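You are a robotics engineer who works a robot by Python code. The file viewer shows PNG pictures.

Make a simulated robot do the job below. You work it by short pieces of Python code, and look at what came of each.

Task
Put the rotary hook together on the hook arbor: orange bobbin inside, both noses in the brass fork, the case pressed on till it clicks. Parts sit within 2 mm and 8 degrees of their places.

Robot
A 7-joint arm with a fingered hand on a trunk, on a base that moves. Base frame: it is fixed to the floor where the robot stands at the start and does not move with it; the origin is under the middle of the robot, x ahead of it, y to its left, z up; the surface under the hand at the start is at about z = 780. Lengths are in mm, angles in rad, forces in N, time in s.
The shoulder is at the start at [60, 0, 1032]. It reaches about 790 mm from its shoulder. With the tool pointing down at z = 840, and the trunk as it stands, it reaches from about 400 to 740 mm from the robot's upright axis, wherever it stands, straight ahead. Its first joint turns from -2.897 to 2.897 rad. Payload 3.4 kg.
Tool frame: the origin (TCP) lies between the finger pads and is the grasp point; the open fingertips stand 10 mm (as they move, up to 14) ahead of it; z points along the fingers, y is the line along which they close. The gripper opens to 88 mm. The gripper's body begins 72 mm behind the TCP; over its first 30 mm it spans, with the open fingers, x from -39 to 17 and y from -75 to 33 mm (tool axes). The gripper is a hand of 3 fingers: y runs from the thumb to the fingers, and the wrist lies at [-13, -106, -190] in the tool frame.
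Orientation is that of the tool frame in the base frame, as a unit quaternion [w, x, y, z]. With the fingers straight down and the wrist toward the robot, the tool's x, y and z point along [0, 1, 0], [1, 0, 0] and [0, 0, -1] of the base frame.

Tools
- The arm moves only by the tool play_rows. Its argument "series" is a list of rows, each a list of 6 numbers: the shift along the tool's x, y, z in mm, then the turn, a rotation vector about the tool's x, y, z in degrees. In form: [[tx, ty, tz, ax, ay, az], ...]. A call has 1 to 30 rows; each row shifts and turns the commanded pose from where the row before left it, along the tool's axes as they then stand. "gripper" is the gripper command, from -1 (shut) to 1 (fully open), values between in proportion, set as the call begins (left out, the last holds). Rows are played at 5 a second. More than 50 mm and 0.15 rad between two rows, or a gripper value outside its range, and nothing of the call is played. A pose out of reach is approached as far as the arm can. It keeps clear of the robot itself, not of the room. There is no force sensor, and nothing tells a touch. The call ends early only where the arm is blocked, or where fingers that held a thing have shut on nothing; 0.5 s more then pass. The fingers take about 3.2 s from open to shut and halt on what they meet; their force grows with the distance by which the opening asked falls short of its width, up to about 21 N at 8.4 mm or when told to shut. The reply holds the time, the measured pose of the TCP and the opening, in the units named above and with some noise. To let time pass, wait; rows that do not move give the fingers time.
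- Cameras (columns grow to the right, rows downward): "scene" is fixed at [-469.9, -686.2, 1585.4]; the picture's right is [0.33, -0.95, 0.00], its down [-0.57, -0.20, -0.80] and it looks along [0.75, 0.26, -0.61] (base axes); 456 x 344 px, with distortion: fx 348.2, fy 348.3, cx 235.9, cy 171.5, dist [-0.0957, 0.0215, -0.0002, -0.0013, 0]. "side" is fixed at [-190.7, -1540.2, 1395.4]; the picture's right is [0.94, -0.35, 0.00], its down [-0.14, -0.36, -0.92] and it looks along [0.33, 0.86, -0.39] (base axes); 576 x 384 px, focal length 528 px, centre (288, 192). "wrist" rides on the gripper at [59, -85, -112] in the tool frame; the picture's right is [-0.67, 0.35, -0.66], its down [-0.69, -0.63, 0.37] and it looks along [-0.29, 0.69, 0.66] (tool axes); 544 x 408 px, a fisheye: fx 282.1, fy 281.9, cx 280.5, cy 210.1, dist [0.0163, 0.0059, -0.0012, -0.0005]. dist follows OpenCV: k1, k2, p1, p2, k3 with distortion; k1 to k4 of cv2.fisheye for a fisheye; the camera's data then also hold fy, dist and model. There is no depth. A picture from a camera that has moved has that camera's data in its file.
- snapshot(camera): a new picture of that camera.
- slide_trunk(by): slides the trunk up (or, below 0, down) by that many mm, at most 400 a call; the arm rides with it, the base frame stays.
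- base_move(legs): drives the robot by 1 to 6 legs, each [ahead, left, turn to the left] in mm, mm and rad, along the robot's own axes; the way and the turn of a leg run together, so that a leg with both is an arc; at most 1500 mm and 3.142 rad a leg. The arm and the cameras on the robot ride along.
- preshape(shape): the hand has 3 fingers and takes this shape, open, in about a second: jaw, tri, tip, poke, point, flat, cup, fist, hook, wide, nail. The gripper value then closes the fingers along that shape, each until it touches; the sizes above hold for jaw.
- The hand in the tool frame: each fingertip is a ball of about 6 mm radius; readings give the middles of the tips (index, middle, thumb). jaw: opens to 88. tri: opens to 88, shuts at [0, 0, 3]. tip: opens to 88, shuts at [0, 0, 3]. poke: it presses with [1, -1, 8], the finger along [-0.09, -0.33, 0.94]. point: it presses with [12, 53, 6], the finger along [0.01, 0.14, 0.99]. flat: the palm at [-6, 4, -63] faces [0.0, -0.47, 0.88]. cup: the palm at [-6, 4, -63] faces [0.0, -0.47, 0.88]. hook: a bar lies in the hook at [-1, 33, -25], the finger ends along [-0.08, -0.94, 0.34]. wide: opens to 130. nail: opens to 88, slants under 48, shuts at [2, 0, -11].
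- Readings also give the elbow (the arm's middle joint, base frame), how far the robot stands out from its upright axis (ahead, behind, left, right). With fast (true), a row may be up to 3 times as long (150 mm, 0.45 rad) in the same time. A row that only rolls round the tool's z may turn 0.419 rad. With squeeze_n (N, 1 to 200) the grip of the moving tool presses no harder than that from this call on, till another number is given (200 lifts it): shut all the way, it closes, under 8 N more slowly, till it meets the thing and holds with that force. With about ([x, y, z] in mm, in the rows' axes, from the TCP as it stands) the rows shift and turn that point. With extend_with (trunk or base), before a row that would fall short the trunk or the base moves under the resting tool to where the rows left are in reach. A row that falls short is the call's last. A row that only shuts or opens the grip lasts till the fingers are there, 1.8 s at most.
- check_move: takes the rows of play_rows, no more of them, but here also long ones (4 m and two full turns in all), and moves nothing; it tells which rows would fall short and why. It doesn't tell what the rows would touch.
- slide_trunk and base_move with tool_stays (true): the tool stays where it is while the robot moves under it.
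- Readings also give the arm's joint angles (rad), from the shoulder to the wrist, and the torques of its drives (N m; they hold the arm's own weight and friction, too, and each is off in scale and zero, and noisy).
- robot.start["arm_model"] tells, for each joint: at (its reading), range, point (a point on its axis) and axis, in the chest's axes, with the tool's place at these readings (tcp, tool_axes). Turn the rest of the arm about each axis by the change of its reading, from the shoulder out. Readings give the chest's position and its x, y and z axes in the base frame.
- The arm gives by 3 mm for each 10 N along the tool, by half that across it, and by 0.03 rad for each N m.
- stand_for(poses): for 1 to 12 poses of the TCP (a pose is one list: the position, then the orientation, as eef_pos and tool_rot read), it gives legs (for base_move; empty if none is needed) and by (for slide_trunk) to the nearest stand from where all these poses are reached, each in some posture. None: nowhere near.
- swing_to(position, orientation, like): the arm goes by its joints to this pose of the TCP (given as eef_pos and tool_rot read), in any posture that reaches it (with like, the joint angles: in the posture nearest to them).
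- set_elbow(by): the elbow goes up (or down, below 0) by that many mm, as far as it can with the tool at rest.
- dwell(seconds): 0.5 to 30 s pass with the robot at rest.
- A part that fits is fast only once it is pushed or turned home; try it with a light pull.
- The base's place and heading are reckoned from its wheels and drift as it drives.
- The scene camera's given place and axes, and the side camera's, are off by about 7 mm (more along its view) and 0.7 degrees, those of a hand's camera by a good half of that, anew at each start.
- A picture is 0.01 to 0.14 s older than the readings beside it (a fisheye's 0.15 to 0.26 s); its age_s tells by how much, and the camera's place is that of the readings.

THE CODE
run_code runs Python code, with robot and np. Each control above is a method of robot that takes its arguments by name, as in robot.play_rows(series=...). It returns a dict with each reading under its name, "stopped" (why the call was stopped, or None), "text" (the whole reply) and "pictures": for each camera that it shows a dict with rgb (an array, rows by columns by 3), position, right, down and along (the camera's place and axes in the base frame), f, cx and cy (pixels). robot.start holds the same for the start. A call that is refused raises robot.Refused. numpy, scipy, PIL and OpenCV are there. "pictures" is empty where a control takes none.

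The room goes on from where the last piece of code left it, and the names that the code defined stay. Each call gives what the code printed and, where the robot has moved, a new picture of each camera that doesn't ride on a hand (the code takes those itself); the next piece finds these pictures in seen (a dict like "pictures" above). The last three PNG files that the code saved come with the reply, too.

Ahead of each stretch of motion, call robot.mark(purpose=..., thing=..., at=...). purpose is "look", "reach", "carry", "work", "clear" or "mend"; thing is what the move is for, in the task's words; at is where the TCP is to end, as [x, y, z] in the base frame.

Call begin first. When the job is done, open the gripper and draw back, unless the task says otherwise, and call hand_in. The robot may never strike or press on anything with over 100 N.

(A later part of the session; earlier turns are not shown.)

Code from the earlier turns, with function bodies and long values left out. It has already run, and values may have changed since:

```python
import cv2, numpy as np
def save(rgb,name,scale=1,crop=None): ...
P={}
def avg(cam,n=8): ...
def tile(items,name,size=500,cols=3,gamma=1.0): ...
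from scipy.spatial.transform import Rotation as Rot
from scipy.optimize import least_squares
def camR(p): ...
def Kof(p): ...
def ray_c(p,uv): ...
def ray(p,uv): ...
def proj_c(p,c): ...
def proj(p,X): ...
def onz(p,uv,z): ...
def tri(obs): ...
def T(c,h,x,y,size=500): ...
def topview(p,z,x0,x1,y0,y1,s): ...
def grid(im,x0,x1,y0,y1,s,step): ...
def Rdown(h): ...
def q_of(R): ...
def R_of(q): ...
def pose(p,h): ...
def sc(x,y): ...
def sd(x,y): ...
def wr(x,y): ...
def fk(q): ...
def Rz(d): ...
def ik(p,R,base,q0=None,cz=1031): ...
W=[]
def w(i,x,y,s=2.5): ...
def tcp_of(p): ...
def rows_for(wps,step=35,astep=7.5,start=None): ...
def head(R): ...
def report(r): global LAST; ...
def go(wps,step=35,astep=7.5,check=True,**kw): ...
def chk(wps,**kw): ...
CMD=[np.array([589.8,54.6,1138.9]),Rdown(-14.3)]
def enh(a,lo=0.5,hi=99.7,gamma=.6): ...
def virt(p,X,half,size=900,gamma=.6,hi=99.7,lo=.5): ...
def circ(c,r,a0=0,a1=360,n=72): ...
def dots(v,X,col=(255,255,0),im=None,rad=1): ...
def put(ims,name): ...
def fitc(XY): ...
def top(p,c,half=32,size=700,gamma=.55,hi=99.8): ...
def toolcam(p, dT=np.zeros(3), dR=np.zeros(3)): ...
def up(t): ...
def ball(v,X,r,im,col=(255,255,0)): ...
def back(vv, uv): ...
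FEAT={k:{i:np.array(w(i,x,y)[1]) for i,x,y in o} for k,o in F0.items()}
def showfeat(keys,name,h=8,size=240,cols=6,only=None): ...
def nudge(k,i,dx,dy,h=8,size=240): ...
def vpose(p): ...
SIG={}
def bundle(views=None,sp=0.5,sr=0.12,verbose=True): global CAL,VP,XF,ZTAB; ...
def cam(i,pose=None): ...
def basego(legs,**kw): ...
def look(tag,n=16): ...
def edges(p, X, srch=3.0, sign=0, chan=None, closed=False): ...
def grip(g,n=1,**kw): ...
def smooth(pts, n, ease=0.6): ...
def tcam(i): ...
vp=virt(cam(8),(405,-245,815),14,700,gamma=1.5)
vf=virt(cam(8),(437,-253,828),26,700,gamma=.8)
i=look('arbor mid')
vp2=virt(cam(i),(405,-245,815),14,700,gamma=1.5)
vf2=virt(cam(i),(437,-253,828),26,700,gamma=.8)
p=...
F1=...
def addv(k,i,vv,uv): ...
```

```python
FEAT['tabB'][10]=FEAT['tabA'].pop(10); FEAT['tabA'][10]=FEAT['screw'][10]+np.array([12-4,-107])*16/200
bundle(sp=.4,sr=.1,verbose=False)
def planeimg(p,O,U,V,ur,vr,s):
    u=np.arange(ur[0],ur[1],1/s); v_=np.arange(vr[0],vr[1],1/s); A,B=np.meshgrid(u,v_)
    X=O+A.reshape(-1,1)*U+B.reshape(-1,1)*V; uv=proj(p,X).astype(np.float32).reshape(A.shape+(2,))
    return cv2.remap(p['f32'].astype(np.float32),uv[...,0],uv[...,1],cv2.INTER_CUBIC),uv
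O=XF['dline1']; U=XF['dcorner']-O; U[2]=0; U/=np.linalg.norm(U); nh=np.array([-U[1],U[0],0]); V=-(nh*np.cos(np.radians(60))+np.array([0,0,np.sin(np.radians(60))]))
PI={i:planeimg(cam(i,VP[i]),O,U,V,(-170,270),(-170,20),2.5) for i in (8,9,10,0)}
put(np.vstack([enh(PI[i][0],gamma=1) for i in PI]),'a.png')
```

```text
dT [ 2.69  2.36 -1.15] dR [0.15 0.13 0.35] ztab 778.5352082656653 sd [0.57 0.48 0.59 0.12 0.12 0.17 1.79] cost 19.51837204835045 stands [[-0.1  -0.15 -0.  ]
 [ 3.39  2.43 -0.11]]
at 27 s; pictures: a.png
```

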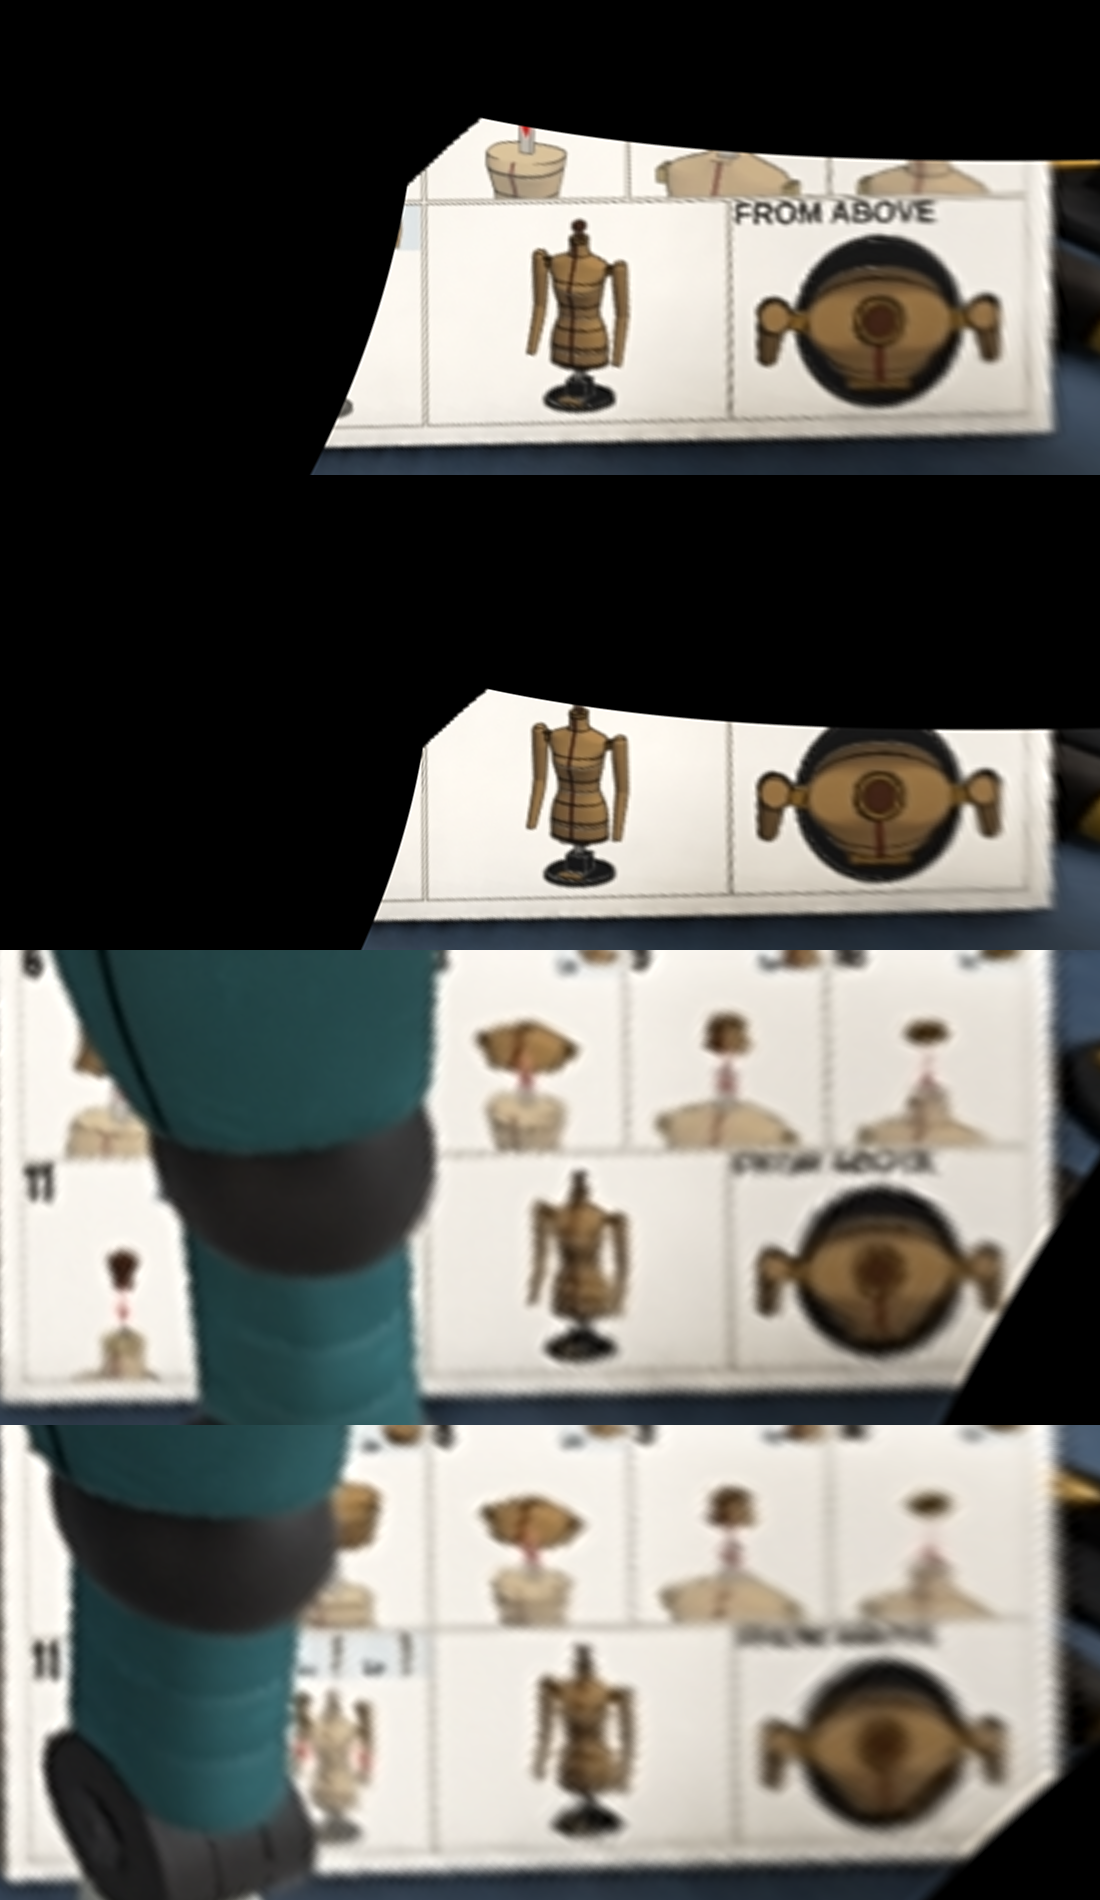

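```python
def ncc_shift(A,B,m):
    # A template (smaller by m on each side), B search image
    c=cv2.matchTemplate(B,A[m:-m,m:-m],cv2.TM_CCOEFF_NORMED); _,mx,_,(x,y)=cv2.minMaxLoc(c)
    if not(0<x<2*m and 0<y<2*m): return None,mx
    dx=.5*(c[y,x-1]-c[y,x+1])/(c[y,x-1]-2*c[y,x]+c[y,x+1]); dy=.5*(c[y-1,x]-c[y+1,x])/(c[y-1,x]-2*c[y,x]+c[y+1,x])
    return np.array([x+dx-m,y+dy-m]),mx
def cv_(i): return cam(i,VP.get(i))
def matchfeat(k,X,ref,views,half,U=np.array([1.,0,0]),V=np.array([0,1.,0]),srch=4,s=5,blur=.8,sig=.2,thr=.85):
    X=np.array(X,float); h=half+srch; g=lambda i: cv2.GaussianBlur(planeimg(cv_(i),X,U,V,(-h,h),(-h,h),s)[0].mean(2),(0,0),blur*s)
    A=g(ref); FEAT.setdefault(k,{})[ref]=proj(cv_(ref),X)[0]; SIG[k]=sig; out=[]
    for i in views:
        d,mx=ncc_shift(A,g(i),int(srch*s)); out.append((i,None if d is None else (d/s).round(2),round(mx,2)))
        if d is not None and mx>thr: FEAT[k][i]=proj(cv_(i),X+U*d[0]/s+V*d[1]/s)[0]
    print(k,X,out)
for k,(x,y),h,vs in [('d_base',(580,395),15,(9,10,0)),('d_body',(580,305),24,(9,10,0)),('d_L',(785,330),20,(9,10,0)),('d_C',(880,360),24,(9,10,0)),('d_R',(975,320),14,(9,10,0)),('d_top',(580,245),16,(10,0)),('d_hip',(526,175),14,(10,0))]:
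    matchfeat(k,O+U*(x/2.5-170)+V*(y/2.5-170),8,vs,h,U,V,blur=1.5,sig=.25)
del FEAT['dhead']
def at8(x,y,z): return onz(cv_(8),w(8,x,y)[1],z)[0]
for k,x,y,z,h in [('m_tabA',345,851,784,6),('m_tabB',404,892,784,6),('m_cb',462,299,784,14),('m_b1',478,531,808,8),('m_b2',305,733,808,8),('m_b3',545,891,808,8),('m_f1',470,625,850,6),('m_f2',497,592,850,6)]:
    matchfeat(k,at8(x,y,z),8,(9,),h,blur=.5,sig=.15 if 'f' not in k else .3)
bundle(sp=.4,sr=.1)
```

```text
d_base [ 571.43 -338.31  797.27] [(9, array([ 0.01, -0.14], dtype=float32), 1.0), (10, array([0.5, 0. ], dtype=float32), 0.99), (0, array([3.06, 0.06], dtype=float32), 0.98)]
d_body [ 588.38 -344.36  828.45] [(9, array([-0.08, -0.26], dtype=float32), 1.0), (10, array([0.26, 0.29], dtype=float32), 0.98), (0, array([2.53, 0.15], dtype=float32), 0.98)]
d_L [ 556.09 -419.9   819.79] [(9, array([ 0.04, -0.1 ], dtype=float32), 1.0), (10, array([0.19, 0.14], dtype=float32), 0.99), (0, array([ 2.01, -0.68], dtype=float32), 0.98)]
d_C [ 537.66 -453.67  809.4 ] [(9, array([0.2 , 0.06], dtype=float32), 1.0), (10, array([ 0.27, -0.09], dtype=float32), 0.99), (0, array([ 1.38, -1.19], dtype=float32), 0.99)]
d_R [ 532.41 -492.15  823.25] [(9, array([0.  , 0.09], dtype=float32), 1.0), (10, array([ 0.12, -0.18], dtype=float32), 0.96), (0, array([ 1.59, -0.6 ], dtype=float32), 0.97)]
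d_top [ 599.68 -348.4   849.24] [(10, array([0.15, 0.52], dtype=float32), 0.99), (0, array([1.99, 0.33], dtype=float32), 0.99)]
d_hip [ 620.13 -332.76  873.48] [(10, array([0.15, 0.57], dtype=float32), 0.98), (0, array([2.4 , 0.71], dtype=float32), 0.98)]
m_tabA [ 436.07 -184.16  784.  ] [(9, array([ 0.04, -0.12], dtype=float32), 1.0)]
m_tabB [ 413.08 -178.08  784.  ] [(9, array([-0.02,  0.11], dtype=float32), 1.0)]
m_cb [ 486.03 -418.98  784.  ] [(9, array([-0.05,  0.5 ], dtype=float32), 0.99)]
m_b1 [ 437.4  -300.72  808.  ] [(9, array([ 0.28, -0.01], dtype=float32), 1.0)]
m_b2 [ 464.35 -210.24  808.  ] [(9, array([ 0.79, -0.38], dtype=float32), 0.98)]
m_b3 [ 375.1  -191.46  808.  ] [(9, array([-0.26, -0.26], dtype=float32), 1.0)]
m_f1 [ 439.85 -247.71  850.  ] [(9, array([ 0.72, -0.19], dtype=float32), 0.9)]
m_f2 [ 435.84 -260.65  850.  ] [(9, array([-0.04, -0.19], dtype=float32), 0.97)]
dT [ 2.52  2.31 -0.98] dR [0.09 0.18 0.36] ztab 778.5745484374119 sd [0.51 0.45 0.56 0.1  0.08 0.14 1.67] cost 26.45976582782236 stands [[-0.08 -0.27  0.  ]
 [ 2.73  2.51 -0.09]]
 view 0 [-0.02 -0.36 -0.11 -0.03 -0.01 -0.07]
 view 1 [-0.33  0.45 -0.18  0.03  0.02  0.  ]
 view 2 [ 0.69 -0.28  0.12  0.    0.02 -0.13]
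 view 3 [-0.2   0.21 -0.11 -0.01  0.05  0.12]
 view 4 [-0.06 -0.07 -0.04 -0.02  0.01 -0.01]
 view 5 [ 0.1   0.13  0.28  0.1  -0.05 -0.01]
 view 8 [ 0.34 -0.2  -0.11 -0.05  0.02  0.04]
 view 9 [-0.41  0.12  0.15  0.   -0.03 -0.02]
 view 10 [ 0.02  0.02  0.01 -0.08 -0.01 -0.01]
  tip  {0: (-0.4, -0.4), 1: (-0.6, -0.8), 2: (1.8, -0.4), 3: (-0.9, -0.4), 4: (0.1, -0.9), 5: (0.5, -1.0)}
  tcorner [1011.81  334.79  778.57] {0: (0.2, 0.0), 2: (-0.1, 0.2), 3: (-0.5, -0.0), 10: (0.2, 0.1), 5: (0.0, -0.3), 4: (0.1, 0.2)}
  stripeT [824.42 211.86 815.1 ] {0: (-0.0, 0.3), 1: (-0.3, 0.1), 2: (0.3, 0.0), 3: (0.2, -0.1), 4: (0.0, 0.2)}
  slotA [847.8  231.44 816.17] {1: (0.2, -0.1), 2: (-0.0, 0.1), 3: (-0.2, 0.1), 4: (-0.1, -0.2)}
  bedL [752.29 277.69 840.29] {0: (-0.0, 0.1), 2: (0.2, -0.0), 10: (-0.2, 0.2)}
  bedR [668.43 -26.18 841.89] {0: (0.3, -0.0), 1: (-0.0, 0.1), 10: (-0.2, -0.1)}
  plateA [681.26 206.3  840.84] {0: (-0.3, -0.2), 2: (-0.0, -0.0), 10: (0.4, 0.3)}
  plateB [666.12 152.17 840.68] {0: (0.1, 0.3), 2: (0.0, 0.0), 10: (-0.1, -0.3)}
  hook0 [790.37  95.75 803.54] {0: (0.5, -0.2), 1: (-0.1, 0.1)}
  screw [ 421.59 -190.59  785.22] {8: (0.0, 0.2), 9: (-0.0, -0.2), 10: (0.0, -0.1)}
  tabA [ 436.39 -184.11  784.76] {8: (0.2, -0.3), 9: (-0.1, 0.2), 10: (-0.1, -0.1)}
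  tabB [ 413.12 -177.53  783.68] {8: (-0.2, 0.1), 9: (0.1, -0.0), 10: (-0.0, 0.1)}
  cbase [ 486.58 -422.47  781.24] {8: (0.1, 0.1), 9: (-0.1, -0.1)}
  csup [ 446.99 -490.17  786.03] {8: (-0.2, -0.2), 9: (0.2, 0.2)}
  dcorner [ 500.89 -516.29  783.47] {8: (-0.0, -0.0), 9: (0.0, 0.0)}
  dline1 [ 586.21 -277.76  787.64] {8: (-0.1, 0.1), 9: (0.1, -0.1)}
  dline2 [ 546.31 -391.96  790.9 ] {8: (0.2, 0.1), 9: (-0.2, -0.1)}
  hole1 [644.02  69.55 845.33] {10: (-0.0, -0.0), 0: (0.0, 0.0)}
  hole2 [627.71   9.83 845.2 ] {10: (-0.0, -0.0), 0: (0.0, -0.0)}
  hole3 [566.99  90.65 845.41] {10: (-0.1, -0.0), 0: (0.1, 0.0)}
  hole4 [550.64  30.87 845.74] {10: (-0.1, -0.0), 0: (0.1, -0.0)}
  neck [ 548.22 -106.31  805.62] {10: (-0.0, -0.0), 0: (0.0, -0.0)}
  hip [436.35 125.27 832.04] {10: (-0.0, -0.0), 0: (0.0, -0.0)}
  blue1 [-1629.6  -3176.94  1458.26] {8: (0.0, 0.0), 9: (-0.0, -0.0)}
  green1 [-1168.71 -3610.48   962.65] {8: (-0.0, -0.0), 9: (0.0, 0.0)}
  leg [-1673.22  -464.65    76.93] {8: (0.0, -0.0), 9: (-0.0, 0.0)}
  fk_b1 [ 443.87 -248.44  808.95] {8: (0.0, -0.1), 9: (-0.0, 0.1)}
  fk_b2 [ 436.29 -243.85  814.  ] {8: (-0.1, 0.3), 9: (0.1, -0.2)}
  fk_t1 [ 445.6  -247.1   852.85] {8: (-0.0, 0.0), 9: (-0.0, -0.0)}
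  fk_t2 [ 434.42 -245.7   849.38] {8: (-0.0, 0.1), 9: (0.0, -0.1)}
  fk_t3 [ 441.51 -261.23  854.21] {8: (0.0, 0.2), 9: (-0.0, -0.1)}
  fk_t4 [ 429.32 -261.66  848.44] {8: (0.0, 0.2), 9: (-0.0, -0.1)}
  d_base [ 570.05 -335.96  800.6 ] {8: (0.0, 0.1), 9: (0.0, -0.1), 10: (0.0, -0.0), 0: (-0.1, -0.0)}
  d_body [ 587.   -342.21  830.96] {8: (-0.0, 0.0), 9: (0.0, -0.0), 10: (0.1, -0.0), 0: (-0.1, -0.0)}
  d_L [ 555.6  -418.71  821.11] {8: (0.1, -0.0), 9: (-0.0, 0.0), 10: (0.0, -0.1), 0: (-0.2, -0.0)}
  d_C [ 537.52 -453.91  809.72] {8: (0.1, -0.1), 9: (-0.1, -0.0), 10: (-0.0, 0.0), 0: (-0.1, 0.1)}
  d_R [ 532.17 -491.56  823.98] {8: (0.0, 0.0), 9: (-0.0, -0.0), 10: (-0.1, 0.0), 0: (0.0, -0.0)}
  d_top [ 598.37 -346.53  851.11] {8: (-0.0, 0.1), 10: (0.1, -0.0), 0: (0.1, -0.0)}
  d_hip [ 618.21 -330.52  875.54] {8: (-0.0, 0.0), 10: (0.0, 0.1), 0: (0.1, -0.0)}
  m_tabA [ 435.98 -184.43  783.64] {8: (0.0, -0.0), 9: (-0.0, 0.0)}
  m_tabB [ 413.58 -178.22  785.36] {8: (-0.1, 0.0), 9: (0.0, -0.0)}
  m_cb [ 485.86 -421.31  782.14] {8: (0.0, 0.0), 9: (-0.0, -0.0)}
  m_b1 [ 437.07 -301.79  806.63] {8: (-0.0, -0.1), 9: (0.0, 0.1)}
  m_b2 [ 462.68 -213.11  793.31] {8: (-0.2, 0.1), 9: (0.1, -0.1)}
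  m_b3 [ 375.61 -191.68  808.95] {8: (0.1, -0.2), 9: (-0.1, 0.1)}
  m_f1 [ 438.76 -249.82  846.04] {8: (0.0, -0.3), 9: (-0.0, 0.2)}
  m_f2 [ 436.28 -259.95  851.43] {8: (0.0, 0.0), 9: (-0.0, -0.0)}
at 27 s; pictures: none, as the robot has not moved
```

```python
def line(a,b,n=20): return np.linspace(np.array(a,float),np.array(b,float),n)
HB=-15.0
def BL(X,h=None): return (np.atleast_2d(X)-[405,-245,0])@Rz(HB if h is None else h)
def LB(X): return np.atleast_2d(X)@Rz(HB).T+[405,-245,0]
ims=[]
for i in (8,9):
    a,uv=planeimg(cv_(i),np.array([405,-245,809.]),-Rz(HB)[:,1],-Rz(HB)[:,0],(-90,90),(-70,50),6); a=enh(a,gamma=1.0)
    for x in range(-40,71,10):
        for y in range(-80,81,10): cv2.circle(a,(int((90-y)*6),int((70-x)*6)),2 if x==0 or y==0 else 1,(255,0,0),-1)
    ims.append(a)
put(np.vstack(ims),'a.png')
```

```text
at 27 s; pictures: a.png
```

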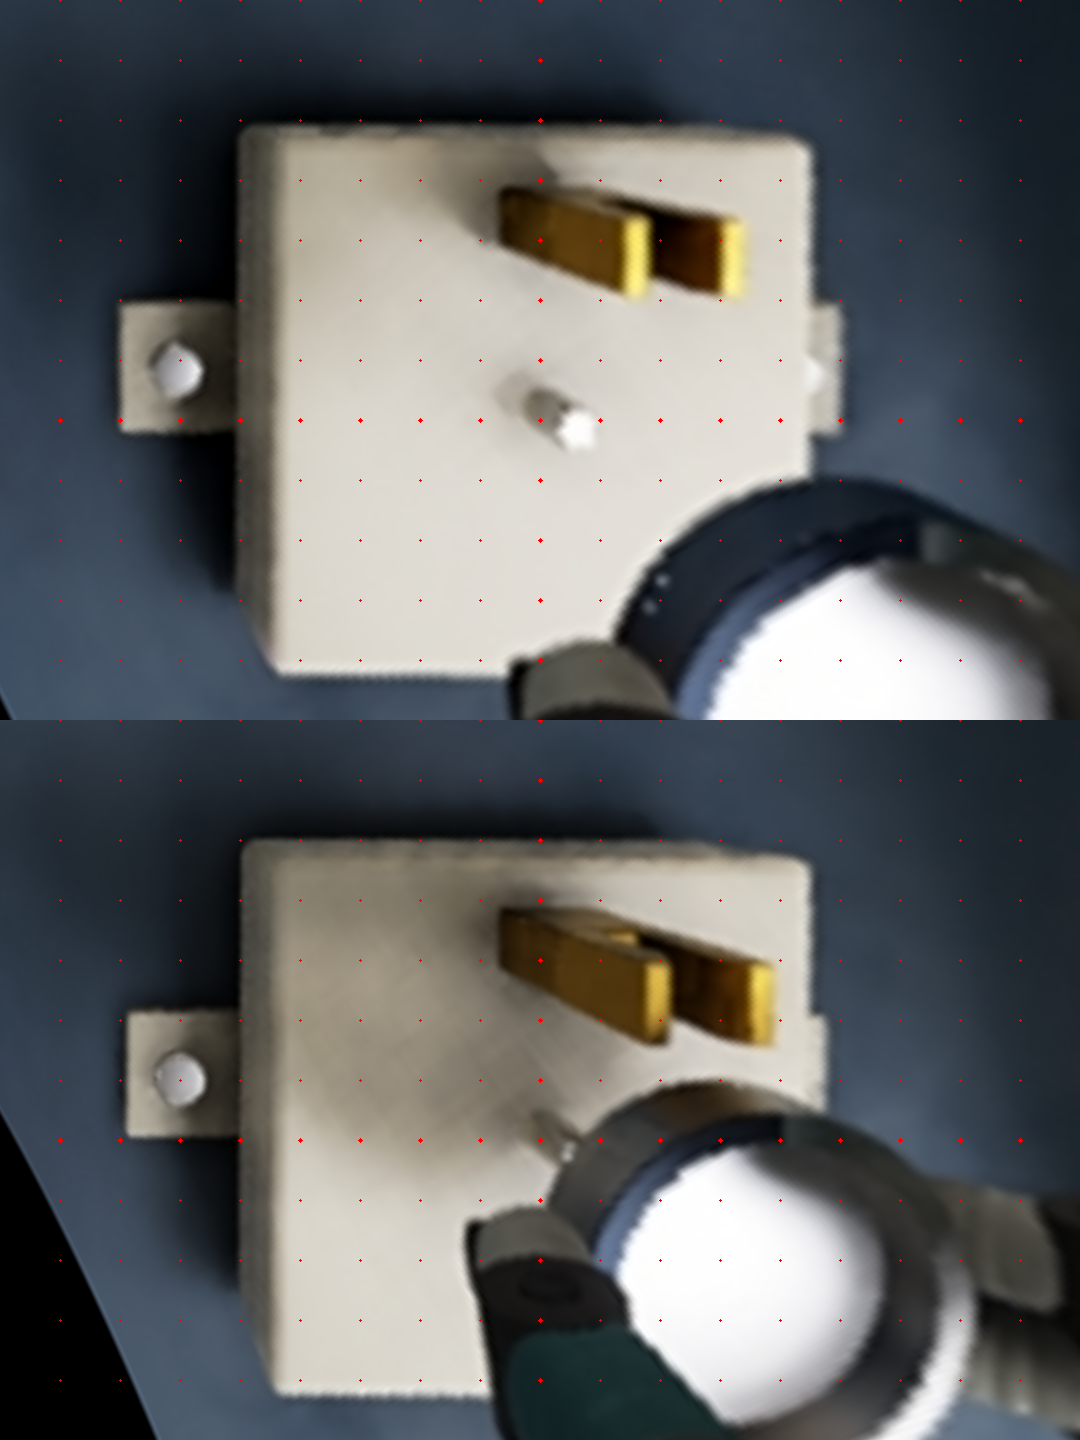

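```python
def edge_local(i,a,b,z0,z,ax,srch=2.5):
    p=cv_(i); e,st=edges(p,LB(line(list(a)+[z0],list(b)+[z0],25)),srch); Q=BL(onz(p,e,z)); return Q
for i,(tl,tr,tu,td) in ((8,(70,-50.5,19.8,-2.2)),(9,(69,-47.7,21.7,0.5))):
    for z in (784,785):
        l=edge_local(i,(td+3,tl),(tu-3,tl),809,z,1)[:,1].mean(); r_=edge_local(i,(td+6,tr),(tu-3,tr),809,z,1)[:,1].mean()
        u=edge_local(i,(tu,tl-3),(tu,tl-15),809,z,0)[:,0].mean(); d=edge_local(i,(td,tl-3),(td,tl-15),809,z,0)[:,0].mean()
        print(i,z,'tabs',np.array([l,r_,u,d]),'centre',np.array([(u+d)/2,(l+r_)/2]))
    for z in (808,809,810):
        Q=edge_local(i,(-42.5,40),(-42.5,12),809,z,0); Q2=edge_local(i,(40,-45),(24,-45),809,z,1); print('  top',z,Q[:,0].mean(),Q2[:,1].mean())
    Q=edge_local(i,(49.5,45),(49.5,-20),809,780,0); Q2=edge_local(i,(45,50),(25,50),809,780,1); print('  bottom',Q[:,0].mean(),Q2[:,1].mean(),np.degrees(np.polyfit(Q[:,1],Q[:,0],1)[0]))
for z in (818,819,820,821): print(z,BL(onz(cv_(8),back(vp,(320,283)),z)),BL(onz(cv_(8),back(vp,(318,418)),z-10)))
# hook shape from views on the table
def fitshape(i,c0,arcs):
    p=cv_(i); out=[]
    for nm,r0,dz,a0,a1 in arcs:
        e,st=edges(p,circ(np.array(c0)+[0,0,dz],r0,a0,a1,30),2.0); out.append((nm,r0,dz,e,st))
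    return out
for i,arcs in ((5,[('out',21.9,0,-125,70),('inN',18.9,0,90,165),('bot',21.9,-11.5,75,150)]),(6,[('out',21.9,0,-75,-30),('out',21.9,0,15,70),('inN',18.9,0,90,170),('bot',21.9,-11.5,75,150)])):
    E=fitshape(i,(877,66.3,804),arcs); p=cv_(i)
    for z in (802,803,804,805):
        f=fitc(onz(p,np.vstack([e[3] for e in E if e[0]=='out']),z))
        print(i,z,f,[(e[0],np.linalg.norm(onz(p,e[3],z+e[2])[:,:2]-f[:2],axis=1).mean().round(2)) for e in E if e[0]!='out'])
```

```text
8 784 tabs [ 67.03 -67.15  14.73  -9.54] centre [ 2.59 -0.06]
8 785 tabs [ 67.15 -66.47  14.93  -9.24] centre [2.85 0.34]
  top 808 -42.92908252521557 -45.7985217694053
  top 809 -42.43450866999297 -45.13766147486519
  top 810 -41.93993481477037 -44.47680118032508
  bottom 47.42154353282867 44.408153572962654 0.07987702978464878
9 784 tabs [ 67.09 -67.06  14.43  -9.47] centre [2.48 0.01]
9 785 tabs [ 67.16 -66.28  14.71  -9.07] centre [2.82 0.44]
  top 808 -43.18228556187235 -45.721290864929635
  top 809 -42.51403455136152 -44.955230357002904
  top 810 -41.84578354085068 -44.18916984907617
  bottom 47.088393547082376 44.530590054767465 0.26582749032122027
818 [[  1.07  -1.78 818.  ]] [[  1.62  -1.26 808.  ]]
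819 [[  1.38  -1.31 819.  ]] [[  1.9   -0.81 809.  ]]
820 [[  1.68  -0.83 820.  ]] [[  2.19  -0.36 810.  ]]
821 [[  1.98  -0.35 821.  ]] [[  2.47   0.09 811.  ]]
5 802 [878.47  65.24  22.16   0.08] [('inN', np.float64(18.69)), ('bot', np.float64(22.02))]
5 803 [877.99  65.75  22.01   0.08] [('inN', np.float64(18.56)), ('bot', np.float64(21.84))]
5 804 [877.52  66.25  21.86   0.08] [('inN', np.float64(18.44)), ('bot', np.float64(21.65))]
5 805 [877.04  66.75  21.71   0.08] [('inN', np.float64(18.31)), ('bot', np.float64(21.47))]
6 802 [879.07  64.89  22.2    0.13] [('inN', np.float64(18.75)), ('bot', np.float64(22.14))]
6 803 [878.44  65.56  22.01   0.13] [('inN', np.float64(18.58)), ('bot', np.float64(21.89))]
6 804 [877.8   66.24  21.81   0.12] [('inN', np.float64(18.41)), ('bot', np.float64(21.63))]
6 805 [877.17  66.91  21.61   0.12] [('inN', np.float64(18.25)), ('bot', np.float64(21.38))]
at 27 s; pictures: none, as the robot has not moved
```

```python
AX=LB([2.45,-0.1,810])[0]; print(AX)
def cylpts(x,r,dz,a0,a1,n=25):
    return circ((0,0,dz),r,a0,a1,n)@Rot.from_rotvec([x[3],x[4],0],degrees=True).as_matrix().T+x[:3]
def fitcyl(p,x0,arcs,prior=(5,5,1,5,5),srch=(2.5,1.5,1.2),minst=1.0,mean=None):
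    x=np.array(x0,float); mean=np.array(x0 if mean is None else mean,float)
    for s_ in srch:
        E=[]
        for a in arcs:
            X=cylpts(x,*a[:4],n=max(5,int(abs(a[3]-a[2])*a[0]/57.3/.8))); e,st=edges(p,X,s_,sign=a[4] if len(a)>4 else 0,chan=a[5] if len(a)>5 else None); uv=proj(p,X); tg=np.gradient(uv,axis=0); tg/=np.linalg.norm(tg,axis=1)[:,None]
            E.append((a,e,np.c_[-tg[:,1],tg[:,0]],st>minst))
        def f(x,parts=False):
            rs=[(((proj(p,cylpts(x,*a[:4],n=len(e)))-e)*n).sum(1))[ok]/.4 for a,e,n,ok in E]
            return rs if parts else np.concatenate(rs+[(x-mean)/prior])
        s=least_squares(f,x,loss='soft_l1'); x=s.x
    print('fit',x,'sd',np.sqrt(np.diag(np.linalg.inv(s.jac.T@s.jac))),'res',[(round(float(r.mean()*.4),2),round(float(r.std()*.4),2)) for r in f(x,True)])
    return x,E
def showfit(p,x,E,half=30,size=700,extra=(),gamma=.6,hi=99.5):
    vt=virt(p,x[:3]-[0,0,4],half,size,gamma=gamma,hi=hi); im=vt['rgb'].copy()
    for a,e,n,ok in E:
        dots(vt,p['position']+100*ray(p,e[ok]),(255,0,0),im,1); dots(vt,cylpts(x,a[0],a[1],0,360,73),im=im)
    for a in extra: dots(vt,cylpts(x,a[0],a[1],0,360,37),(0,255,0),im=im)
    return im
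HA=[(22,0,-72,-20),(18.55,0,100,168),(22,-11.2,85,158),(18.3,0,-65,-15),(22,0,35,60),(22,0,110,165)]
ims=[]
for k in (7,8,9):
    x,E=fitcyl(tcam(k),(-.5,-2,1.6,0,0),HA); ims.append(showfit(tcam(k),x,E,size=530)); print(up(W[k]['tips']))
put(ims,'a.png')
```

```text
[ 407.34 -245.73  810.  ]
fit [ 0.66 -2.47  1.14 -0.45 -0.54] sd [0.24 0.13 0.31 0.34 0.39] res [(0.13, 0.48), (0.32, 0.16), (0.06, 0.14), (0.01, 0.24), (-0.25, 0.32), (-0.41, 0.21)]
[[ 22.7   4.5  -3.5]
 [ 22.8  -9.1  -2.8]
 [-26.8   0.2  -2. ]]
fit [-0.3  -3.03  0.67  0.51 -0.13] sd [0.26 0.14 0.33 0.37 0.38] res [(-0.08, 0.61), (-0.33, 0.29), (0.03, 0.19), (0.19, 0.18), (-0.26, 0.57), (0.28, 0.5)]
[[ 22.2   4.1  -3.5]
 [ 22.4  -8.   -3. ]
 [-27.9   0.   -2.7]]
fit [-0.14 -2.97  0.5  -0.81  0.05] sd [0.27 0.14 0.35 0.33 0.37] res [(-0.05, 0.56), (-0.22, 0.31), (0.01, 0.23), (0.17, 0.17), (-0.07, 0.29), (0.3, 0.61)]
[[ 22.2   4.1  -3.5]
 [ 22.7  -9.3  -3.5]
 [-27.9   0.   -2.7]]
at 27 s; pictures: a.png
```

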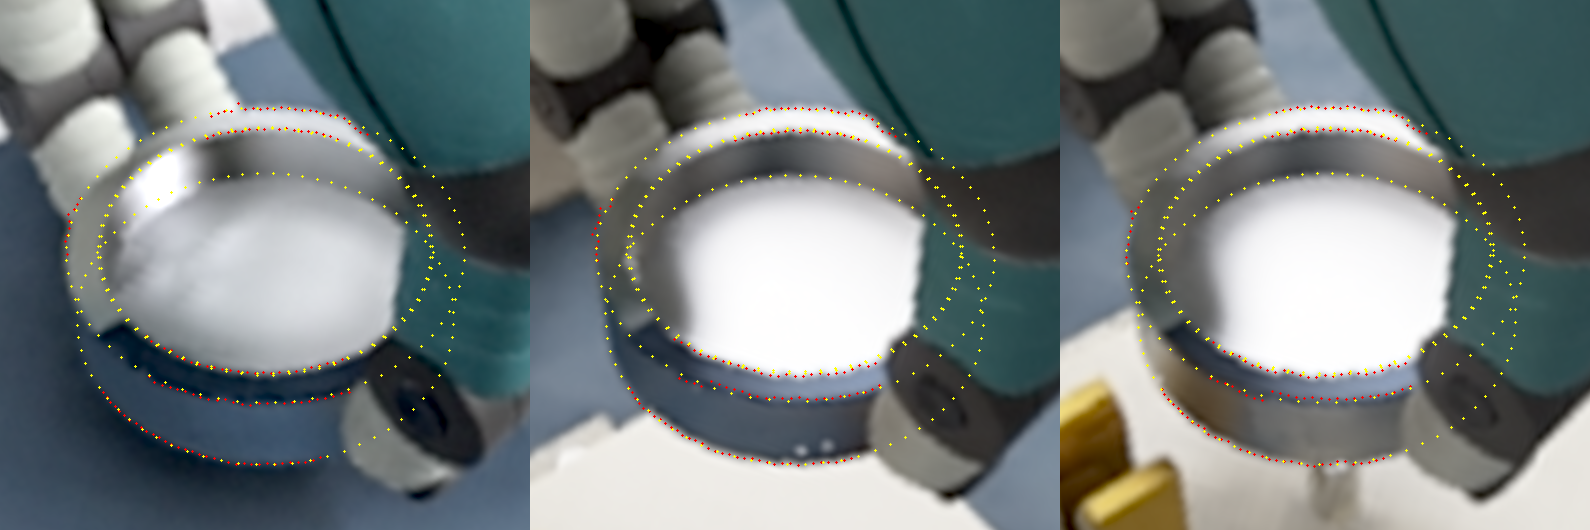

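```python
EX,EY=np.array([1.,0,0]),np.array([0,1.,0])
def ptz(k,z): return onz(cv_(9),FEAT[k][9],z)[0]
LM=[(ptz('m_tabA',784),6,EX,EY),(ptz('m_tabB',784),6,EX,EY),(ptz('m_cb',782.5),14,EX,EY),(ptz('m_b1',809),8,EX,EY),(ptz('m_b3',809),7,EX,EY),(ptz('m_b2',781),7,EX,EY),(XF['d_base'],15,U,V),(XF['d_L'],18,U,V),(XF['d_R'],14,U,V),(XF['d_C']+V*10,14,U,V),(XF['dcorner'],14,U,V),(ptz('csup',783),14,EX,EY)]
def localize(i,ref=9,LM=None,thr=.93,sp=.6,sr=.12,srch=4):
    LM=LM or globals()['LM']; t0,R0=vpose(W[i]); pose=VP.get(i,(t0,R0)); s=5
    for it in range(2):
        obs=[]
        for n,(X,half,U_,V_) in enumerate(LM):
            h=half+srch; g=lambda p: cv2.GaussianBlur(planeimg(p,X,U_,V_,(-h,h),(-h,h),s)[0].mean(2),(0,0),.6*s)
            d,mx=ncc_shift(g(cv_(ref)),g(cam(i,pose)),srch*s)
            if d is not None and mx>thr: obs.append((n,X,proj(cam(i,pose),X+U_*d[0]/s+V_*d[1]/s)[0]))
        mk=lambda x:(t0+x[:3],Rot.from_rotvec(x[3:],degrees=True).as_matrix()@R0)
        f=lambda x: np.r_[((proj(cam(i,mk(x)),[o[1] for o in obs])-[o[2] for o in obs])/.2).ravel(),x[:3]/sp,x[3:]/sr]
        so=least_squares(f,np.zeros(6),loss='soft_l1'); pose=mk(so.x)
    VP[i]=pose; print('localized',pose[0],'head',round(head(pose[1]),2),'z axis',pose[1][:,2]*57.3,'corr',so.x,'marks',[o[0] for o in obs],'res px',(np.abs(so.fun[:-6]).reshape(-1,2).max(1)*.2).round(1)); return pose
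def rel(d,dh=0,**kw): return go([(CMD[0]+np.array(d,float),Rz(dh)@CMD[1])],**kw)
def inhand(pose,x): return pose[0]+pose[1]@up(np.array(x[:3]))
robot.mark(purpose='carry',thing='rotary hook',at=[409.9,-246.9,832])
r=rel((0.5,1.6,-13.5),step=3.5)
i=look('hook over pin'); ps=localize(i)
x,E=fitcyl(tcam(i),(-.5,-2.7,1.0,0,0),HA,prior=(5,5,.3,5,5)); print('hook centre',inhand(ps,x),'off',inhand(ps,x)-AX)
vv=virt(cv_(i),AX+[0,0,25],55,gamma=.7); put(vv['rgb'],'a.png')
```

```text
t 28.5 stopped None eef [409.8, -246.5, 844.6] cmd [ 410.   -247.35  845.56] err [-0.2   0.85 -0.96] rot err [ 0.03  0.23 -0.16] open 35.2
  tips [[4.1, 22.2, 3.5], [-9.3, 22.7, 3.5], [0.0, -27.9, 2.7]] q [0.344, 0.349, -0.377, 2.192, -1.091, 0.421, 1.881] 
  tau [-0.66, -7.61, -1.19, -4.6, -0.26, 0.07, 0.11] chest [178.1, 136.9, 1031.5] base [176.9, 135.7, -0.252]
view 11 hook over pin [ 488.5 -181.9  958.7]
pose [ 409.61 -247.6   845.67] -cmd [-0.39 -0.25  0.11] [ 0.04  0.15 -0.12]
localized [ 409.19 -247.3   846.28] head -104.98 z axis [ -0.15   0.03 -57.3 ] corr [-0.42  0.29  0.61 -0.    0.01  0.03] marks [0, 1, 2, 3, 4, 5, 6, 7, 8, 9, 10, 11] res px [0.2 0.1 0.  0.2 0.1 0.1 0.  0.  0.2 0.  0.  0.1]
fit [-0.46 -2.8   0.82 -0.81  0.01] sd [0.21 0.11 0.26 0.34 0.36] res [(-0.01, 0.57), (-0.04, 0.29), (-0.04, 0.49), (0.16, 0.17), (-0.12, 0.46), (0.14, 0.65)]
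hook centre [ 406.6  -246.14  847.11] off [-0.74 -0.41 37.11]
at 28 s; pictures: scene, side, a.png
```

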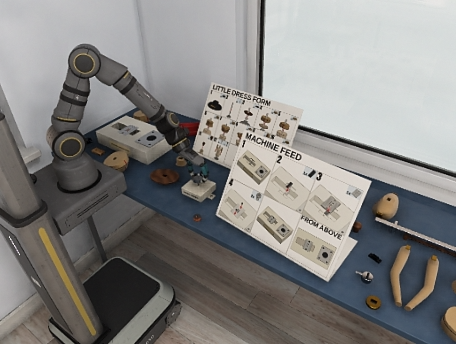

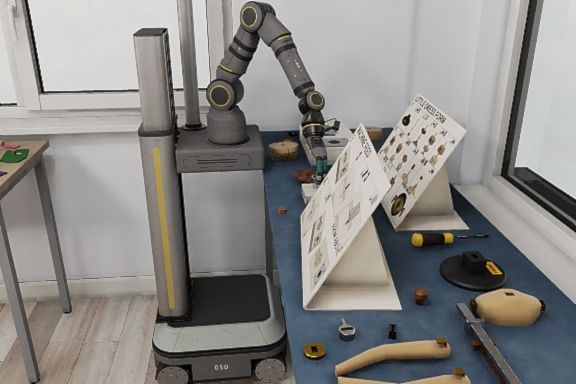

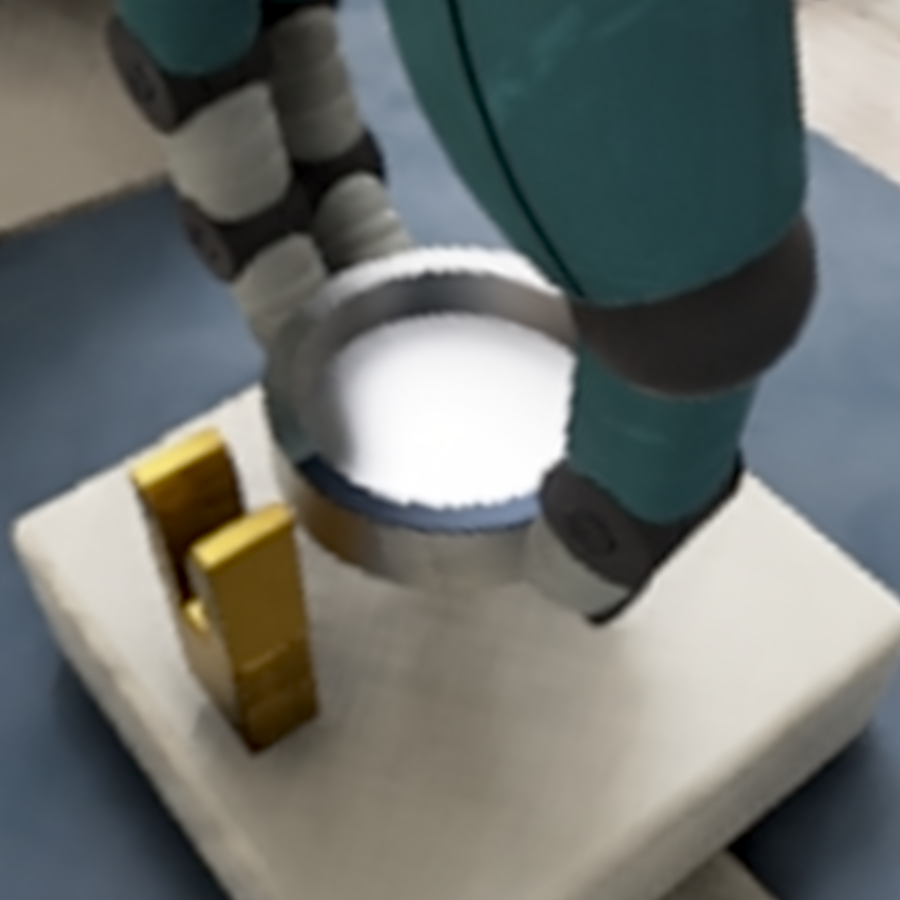

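```python
r=go([(CMD[0]+[0.6,0.3,-2],CMD[1]),(CMD[0]+[0.6,0.3,-8.5],CMD[1])],step=2.2)
def hookcheck(tag):
    i=look(tag); ps=localize(i)
    x,E=fitcyl(tcam(i),(-.5,-2.7,1.0,0,0),HA,prior=(5,5,1,5,5),srch=(4,2,1.2)); print('hook centre',inhand(ps,x),'off',inhand(ps,x)-AX)
    vv=virt(cv_(i),AX+[0,0,25],55,700,gamma=.7); put([vv['rgb'],showfit(tcam(i),x,E)],'a.png')
hookcheck('hook entering')
```

```text
t 29.6 stopped None eef [409.7, -246.9, 837.2] cmd [ 410.6  -247.05  837.06] err [-0.9   0.15  0.14] rot err [ 0.03  0.23 -0.16] open 35.3
  tips [[4.1, 22.2, 3.5], [-9.3, 22.7, 3.5], [0.0, -27.9, 2.7]] q [0.328, 0.38, -0.391, 2.192, -1.124, 0.401, 1.934] 
  tau [-1.4, -7.63, -0.72, -4.06, -0.1, -0.15, 0.11] chest [178.0, 136.7, 1031.5] base [176.9, 135.7, -0.252]
view 12 hook entering [ 490.3 -179.6  949.5]
pose [ 410.63 -246.82  837.35] -cmd [0.03 0.23 0.29] [ 0.    0.11 -0.04]
localized [ 409.6  -246.98  837.72] head -104.98 z axis [ -0.11   0.02 -57.3 ] corr [-1.02 -0.16  0.37  0.02 -0.   -0.04] marks [0, 1, 2, 3, 4, 5, 6, 9, 10, 11] res px [0.1 0.1 0.2 0.2 0.  0.2 0.  0.  0.1 0. ]
fit [ 2.   -4.12 -3.16  1.58 -0.67] sd [0.36 0.19 0.5  0.45 0.51] res [(0.7, 0.47), (-0.08, 0.24), (0.14, 0.45), (-1.31, 0.39), (-0.32, 0.32), (-0.06, 0.81)]
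hook centre [ 405.1  -247.84  834.57] off [-2.24 -2.11 24.57]
at 30 s; pictures: scene, side, a.png
```

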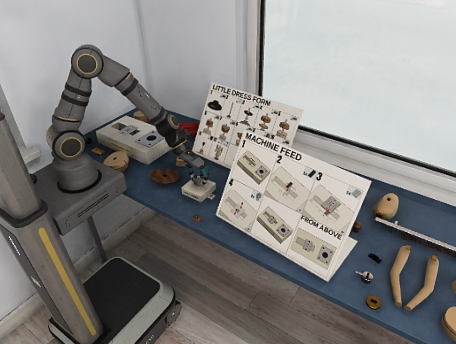

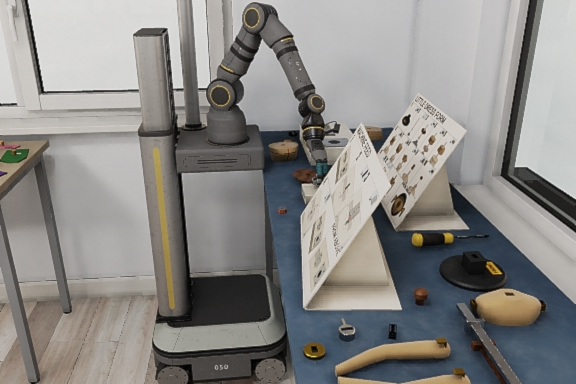

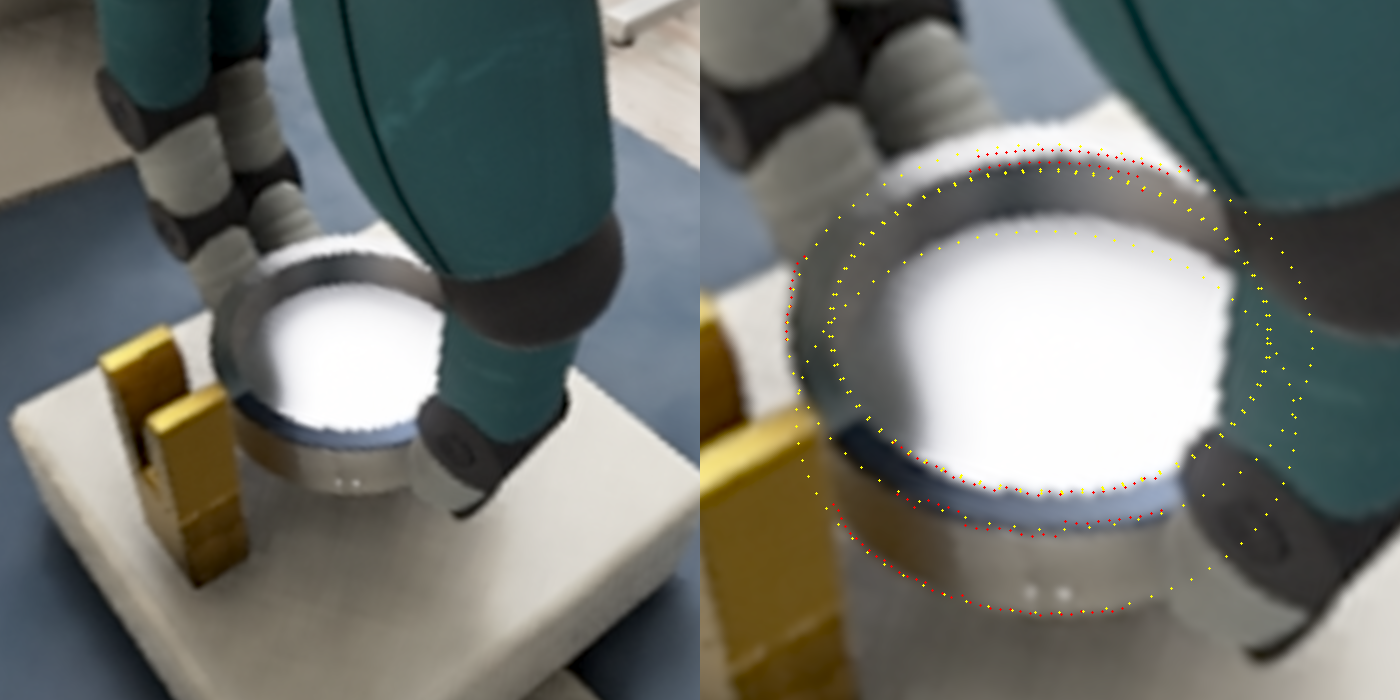

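```python
HA=[(18.55,0,100,168),(22,-11.2,85,158),(18.3,0,-65,-15),(22,0,35,60),(22,0,110,165),(22,0,-50,-15)]
ims=[]
for k in (11,12):
    x,E=fitcyl(tcam(k),(-.5,-2.7,1.0,0,0),HA,prior=(5,5,.5,5,5),srch=(1.5,1.2)); ims.append(showfit(tcam(k),np.array([-.46,-2.8,.82,-.8,0]),E))
put(ims,'a.png')
```

```text
fit [-0.48 -2.77  0.86 -0.89  0.17] sd [0.24 0.13 0.3  0.35 0.37] res [(-0.05, 0.3), (-0.08, 0.45), (0.15, 0.17), (-0.13, 0.47), (0.13, 0.64), (-0.16, 0.19)]
fit [-0.51 -2.79  1.04 -1.83 -0.2 ] sd [0.22 0.12 0.29 0.38 0.38] res [(-0.07, 0.26), (0.02, 0.26), (0.17, 0.21), (-0.08, 0.24), (0.27, 0.77), (-0.25, 0.39)]
at 30 s; pictures: a.png
```

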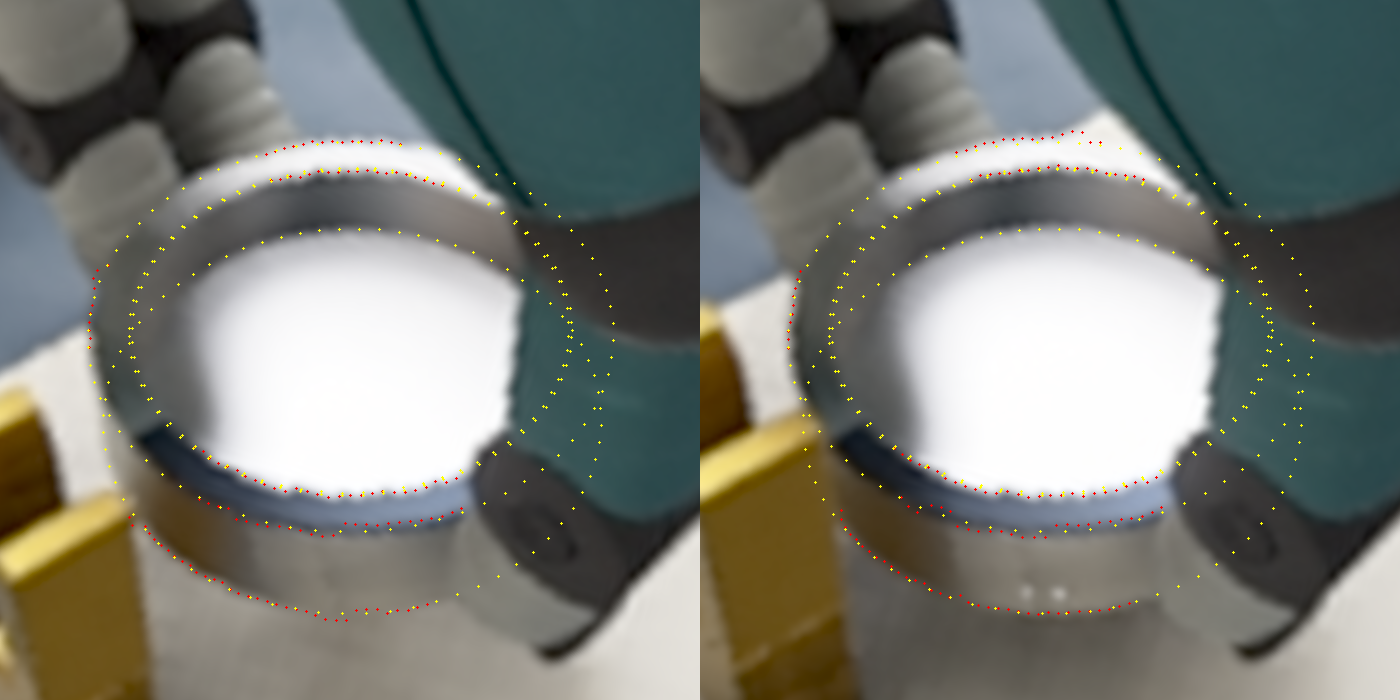

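```python
def hookcheck(tag):
    i=look(tag); ps=localize(i)
    x,E=fitcyl(tcam(i),(-.5,-2.7,1.0,0,0),HA,prior=(5,5,1,5,5),srch=(2,1.2)); print('hook centre',inhand(ps,x),'off',inhand(ps,x)-AX)
    vv=virt(cv_(i),AX+[0,0,25],55,700,gamma=.7); put([vv['rgb'],showfit(tcam(i),np.array([-.46,-2.8,.82,-.8,0]),E)],'a.png')
r=rel((0.2,0.1,-7),step=2)
hookcheck('hook seated')
```

```text
t 30.7 stopped None eef [410.6, -247.5, 831.2] cmd [ 410.8  -246.95  830.06] err [-0.2  -0.55  1.14] rot err [ 0.03  0.23 -0.27] open 35.3
  tips [[4.1, 22.2, 3.5], [-9.3, 22.7, 3.5], [0.0, -27.9, 2.7]] q [0.321, 0.401, -0.398, 2.187, -1.14, 0.387, 1.958] 
  tau [-0.65, -7.59, -1.0, -4.51, -0.2, -0.13, 0.14] chest [178.0, 137.0, 1031.6] base [176.9, 135.7, -0.252]
view 13 hook seated [ 488.2 -180.   942.7]
pose [ 409.88 -247.2   830.99] -cmd [-0.92 -0.25  0.93] [ 0.05  0.17 -0.11]
localized [ 410.24 -247.13  831.91] head -105.0 z axis [ -0.19   0.04 -57.3 ] corr [ 0.36  0.07  0.92 -0.01  0.02  0.01] marks [0, 1, 2, 3, 4, 5, 6, 9, 10, 11] res px [0.2 0.1 0.  0.1 0.1 0.3 0.  0.  0.  0.1]
fit [-0.27 -2.99  0.99 -2.49 -0.04] sd [0.27 0.15 0.35 0.34 0.4 ] res [(-0.04, 0.28), (-0.02, 0.61), (0.13, 0.18), (-0.1, 0.46), (0.18, 0.65), (-0.18, 0.31)]
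hook centre [ 407.43 -246.1   832.91] off [ 0.09 -0.37 22.91]
at 31 s; pictures: scene, side, a.png
```

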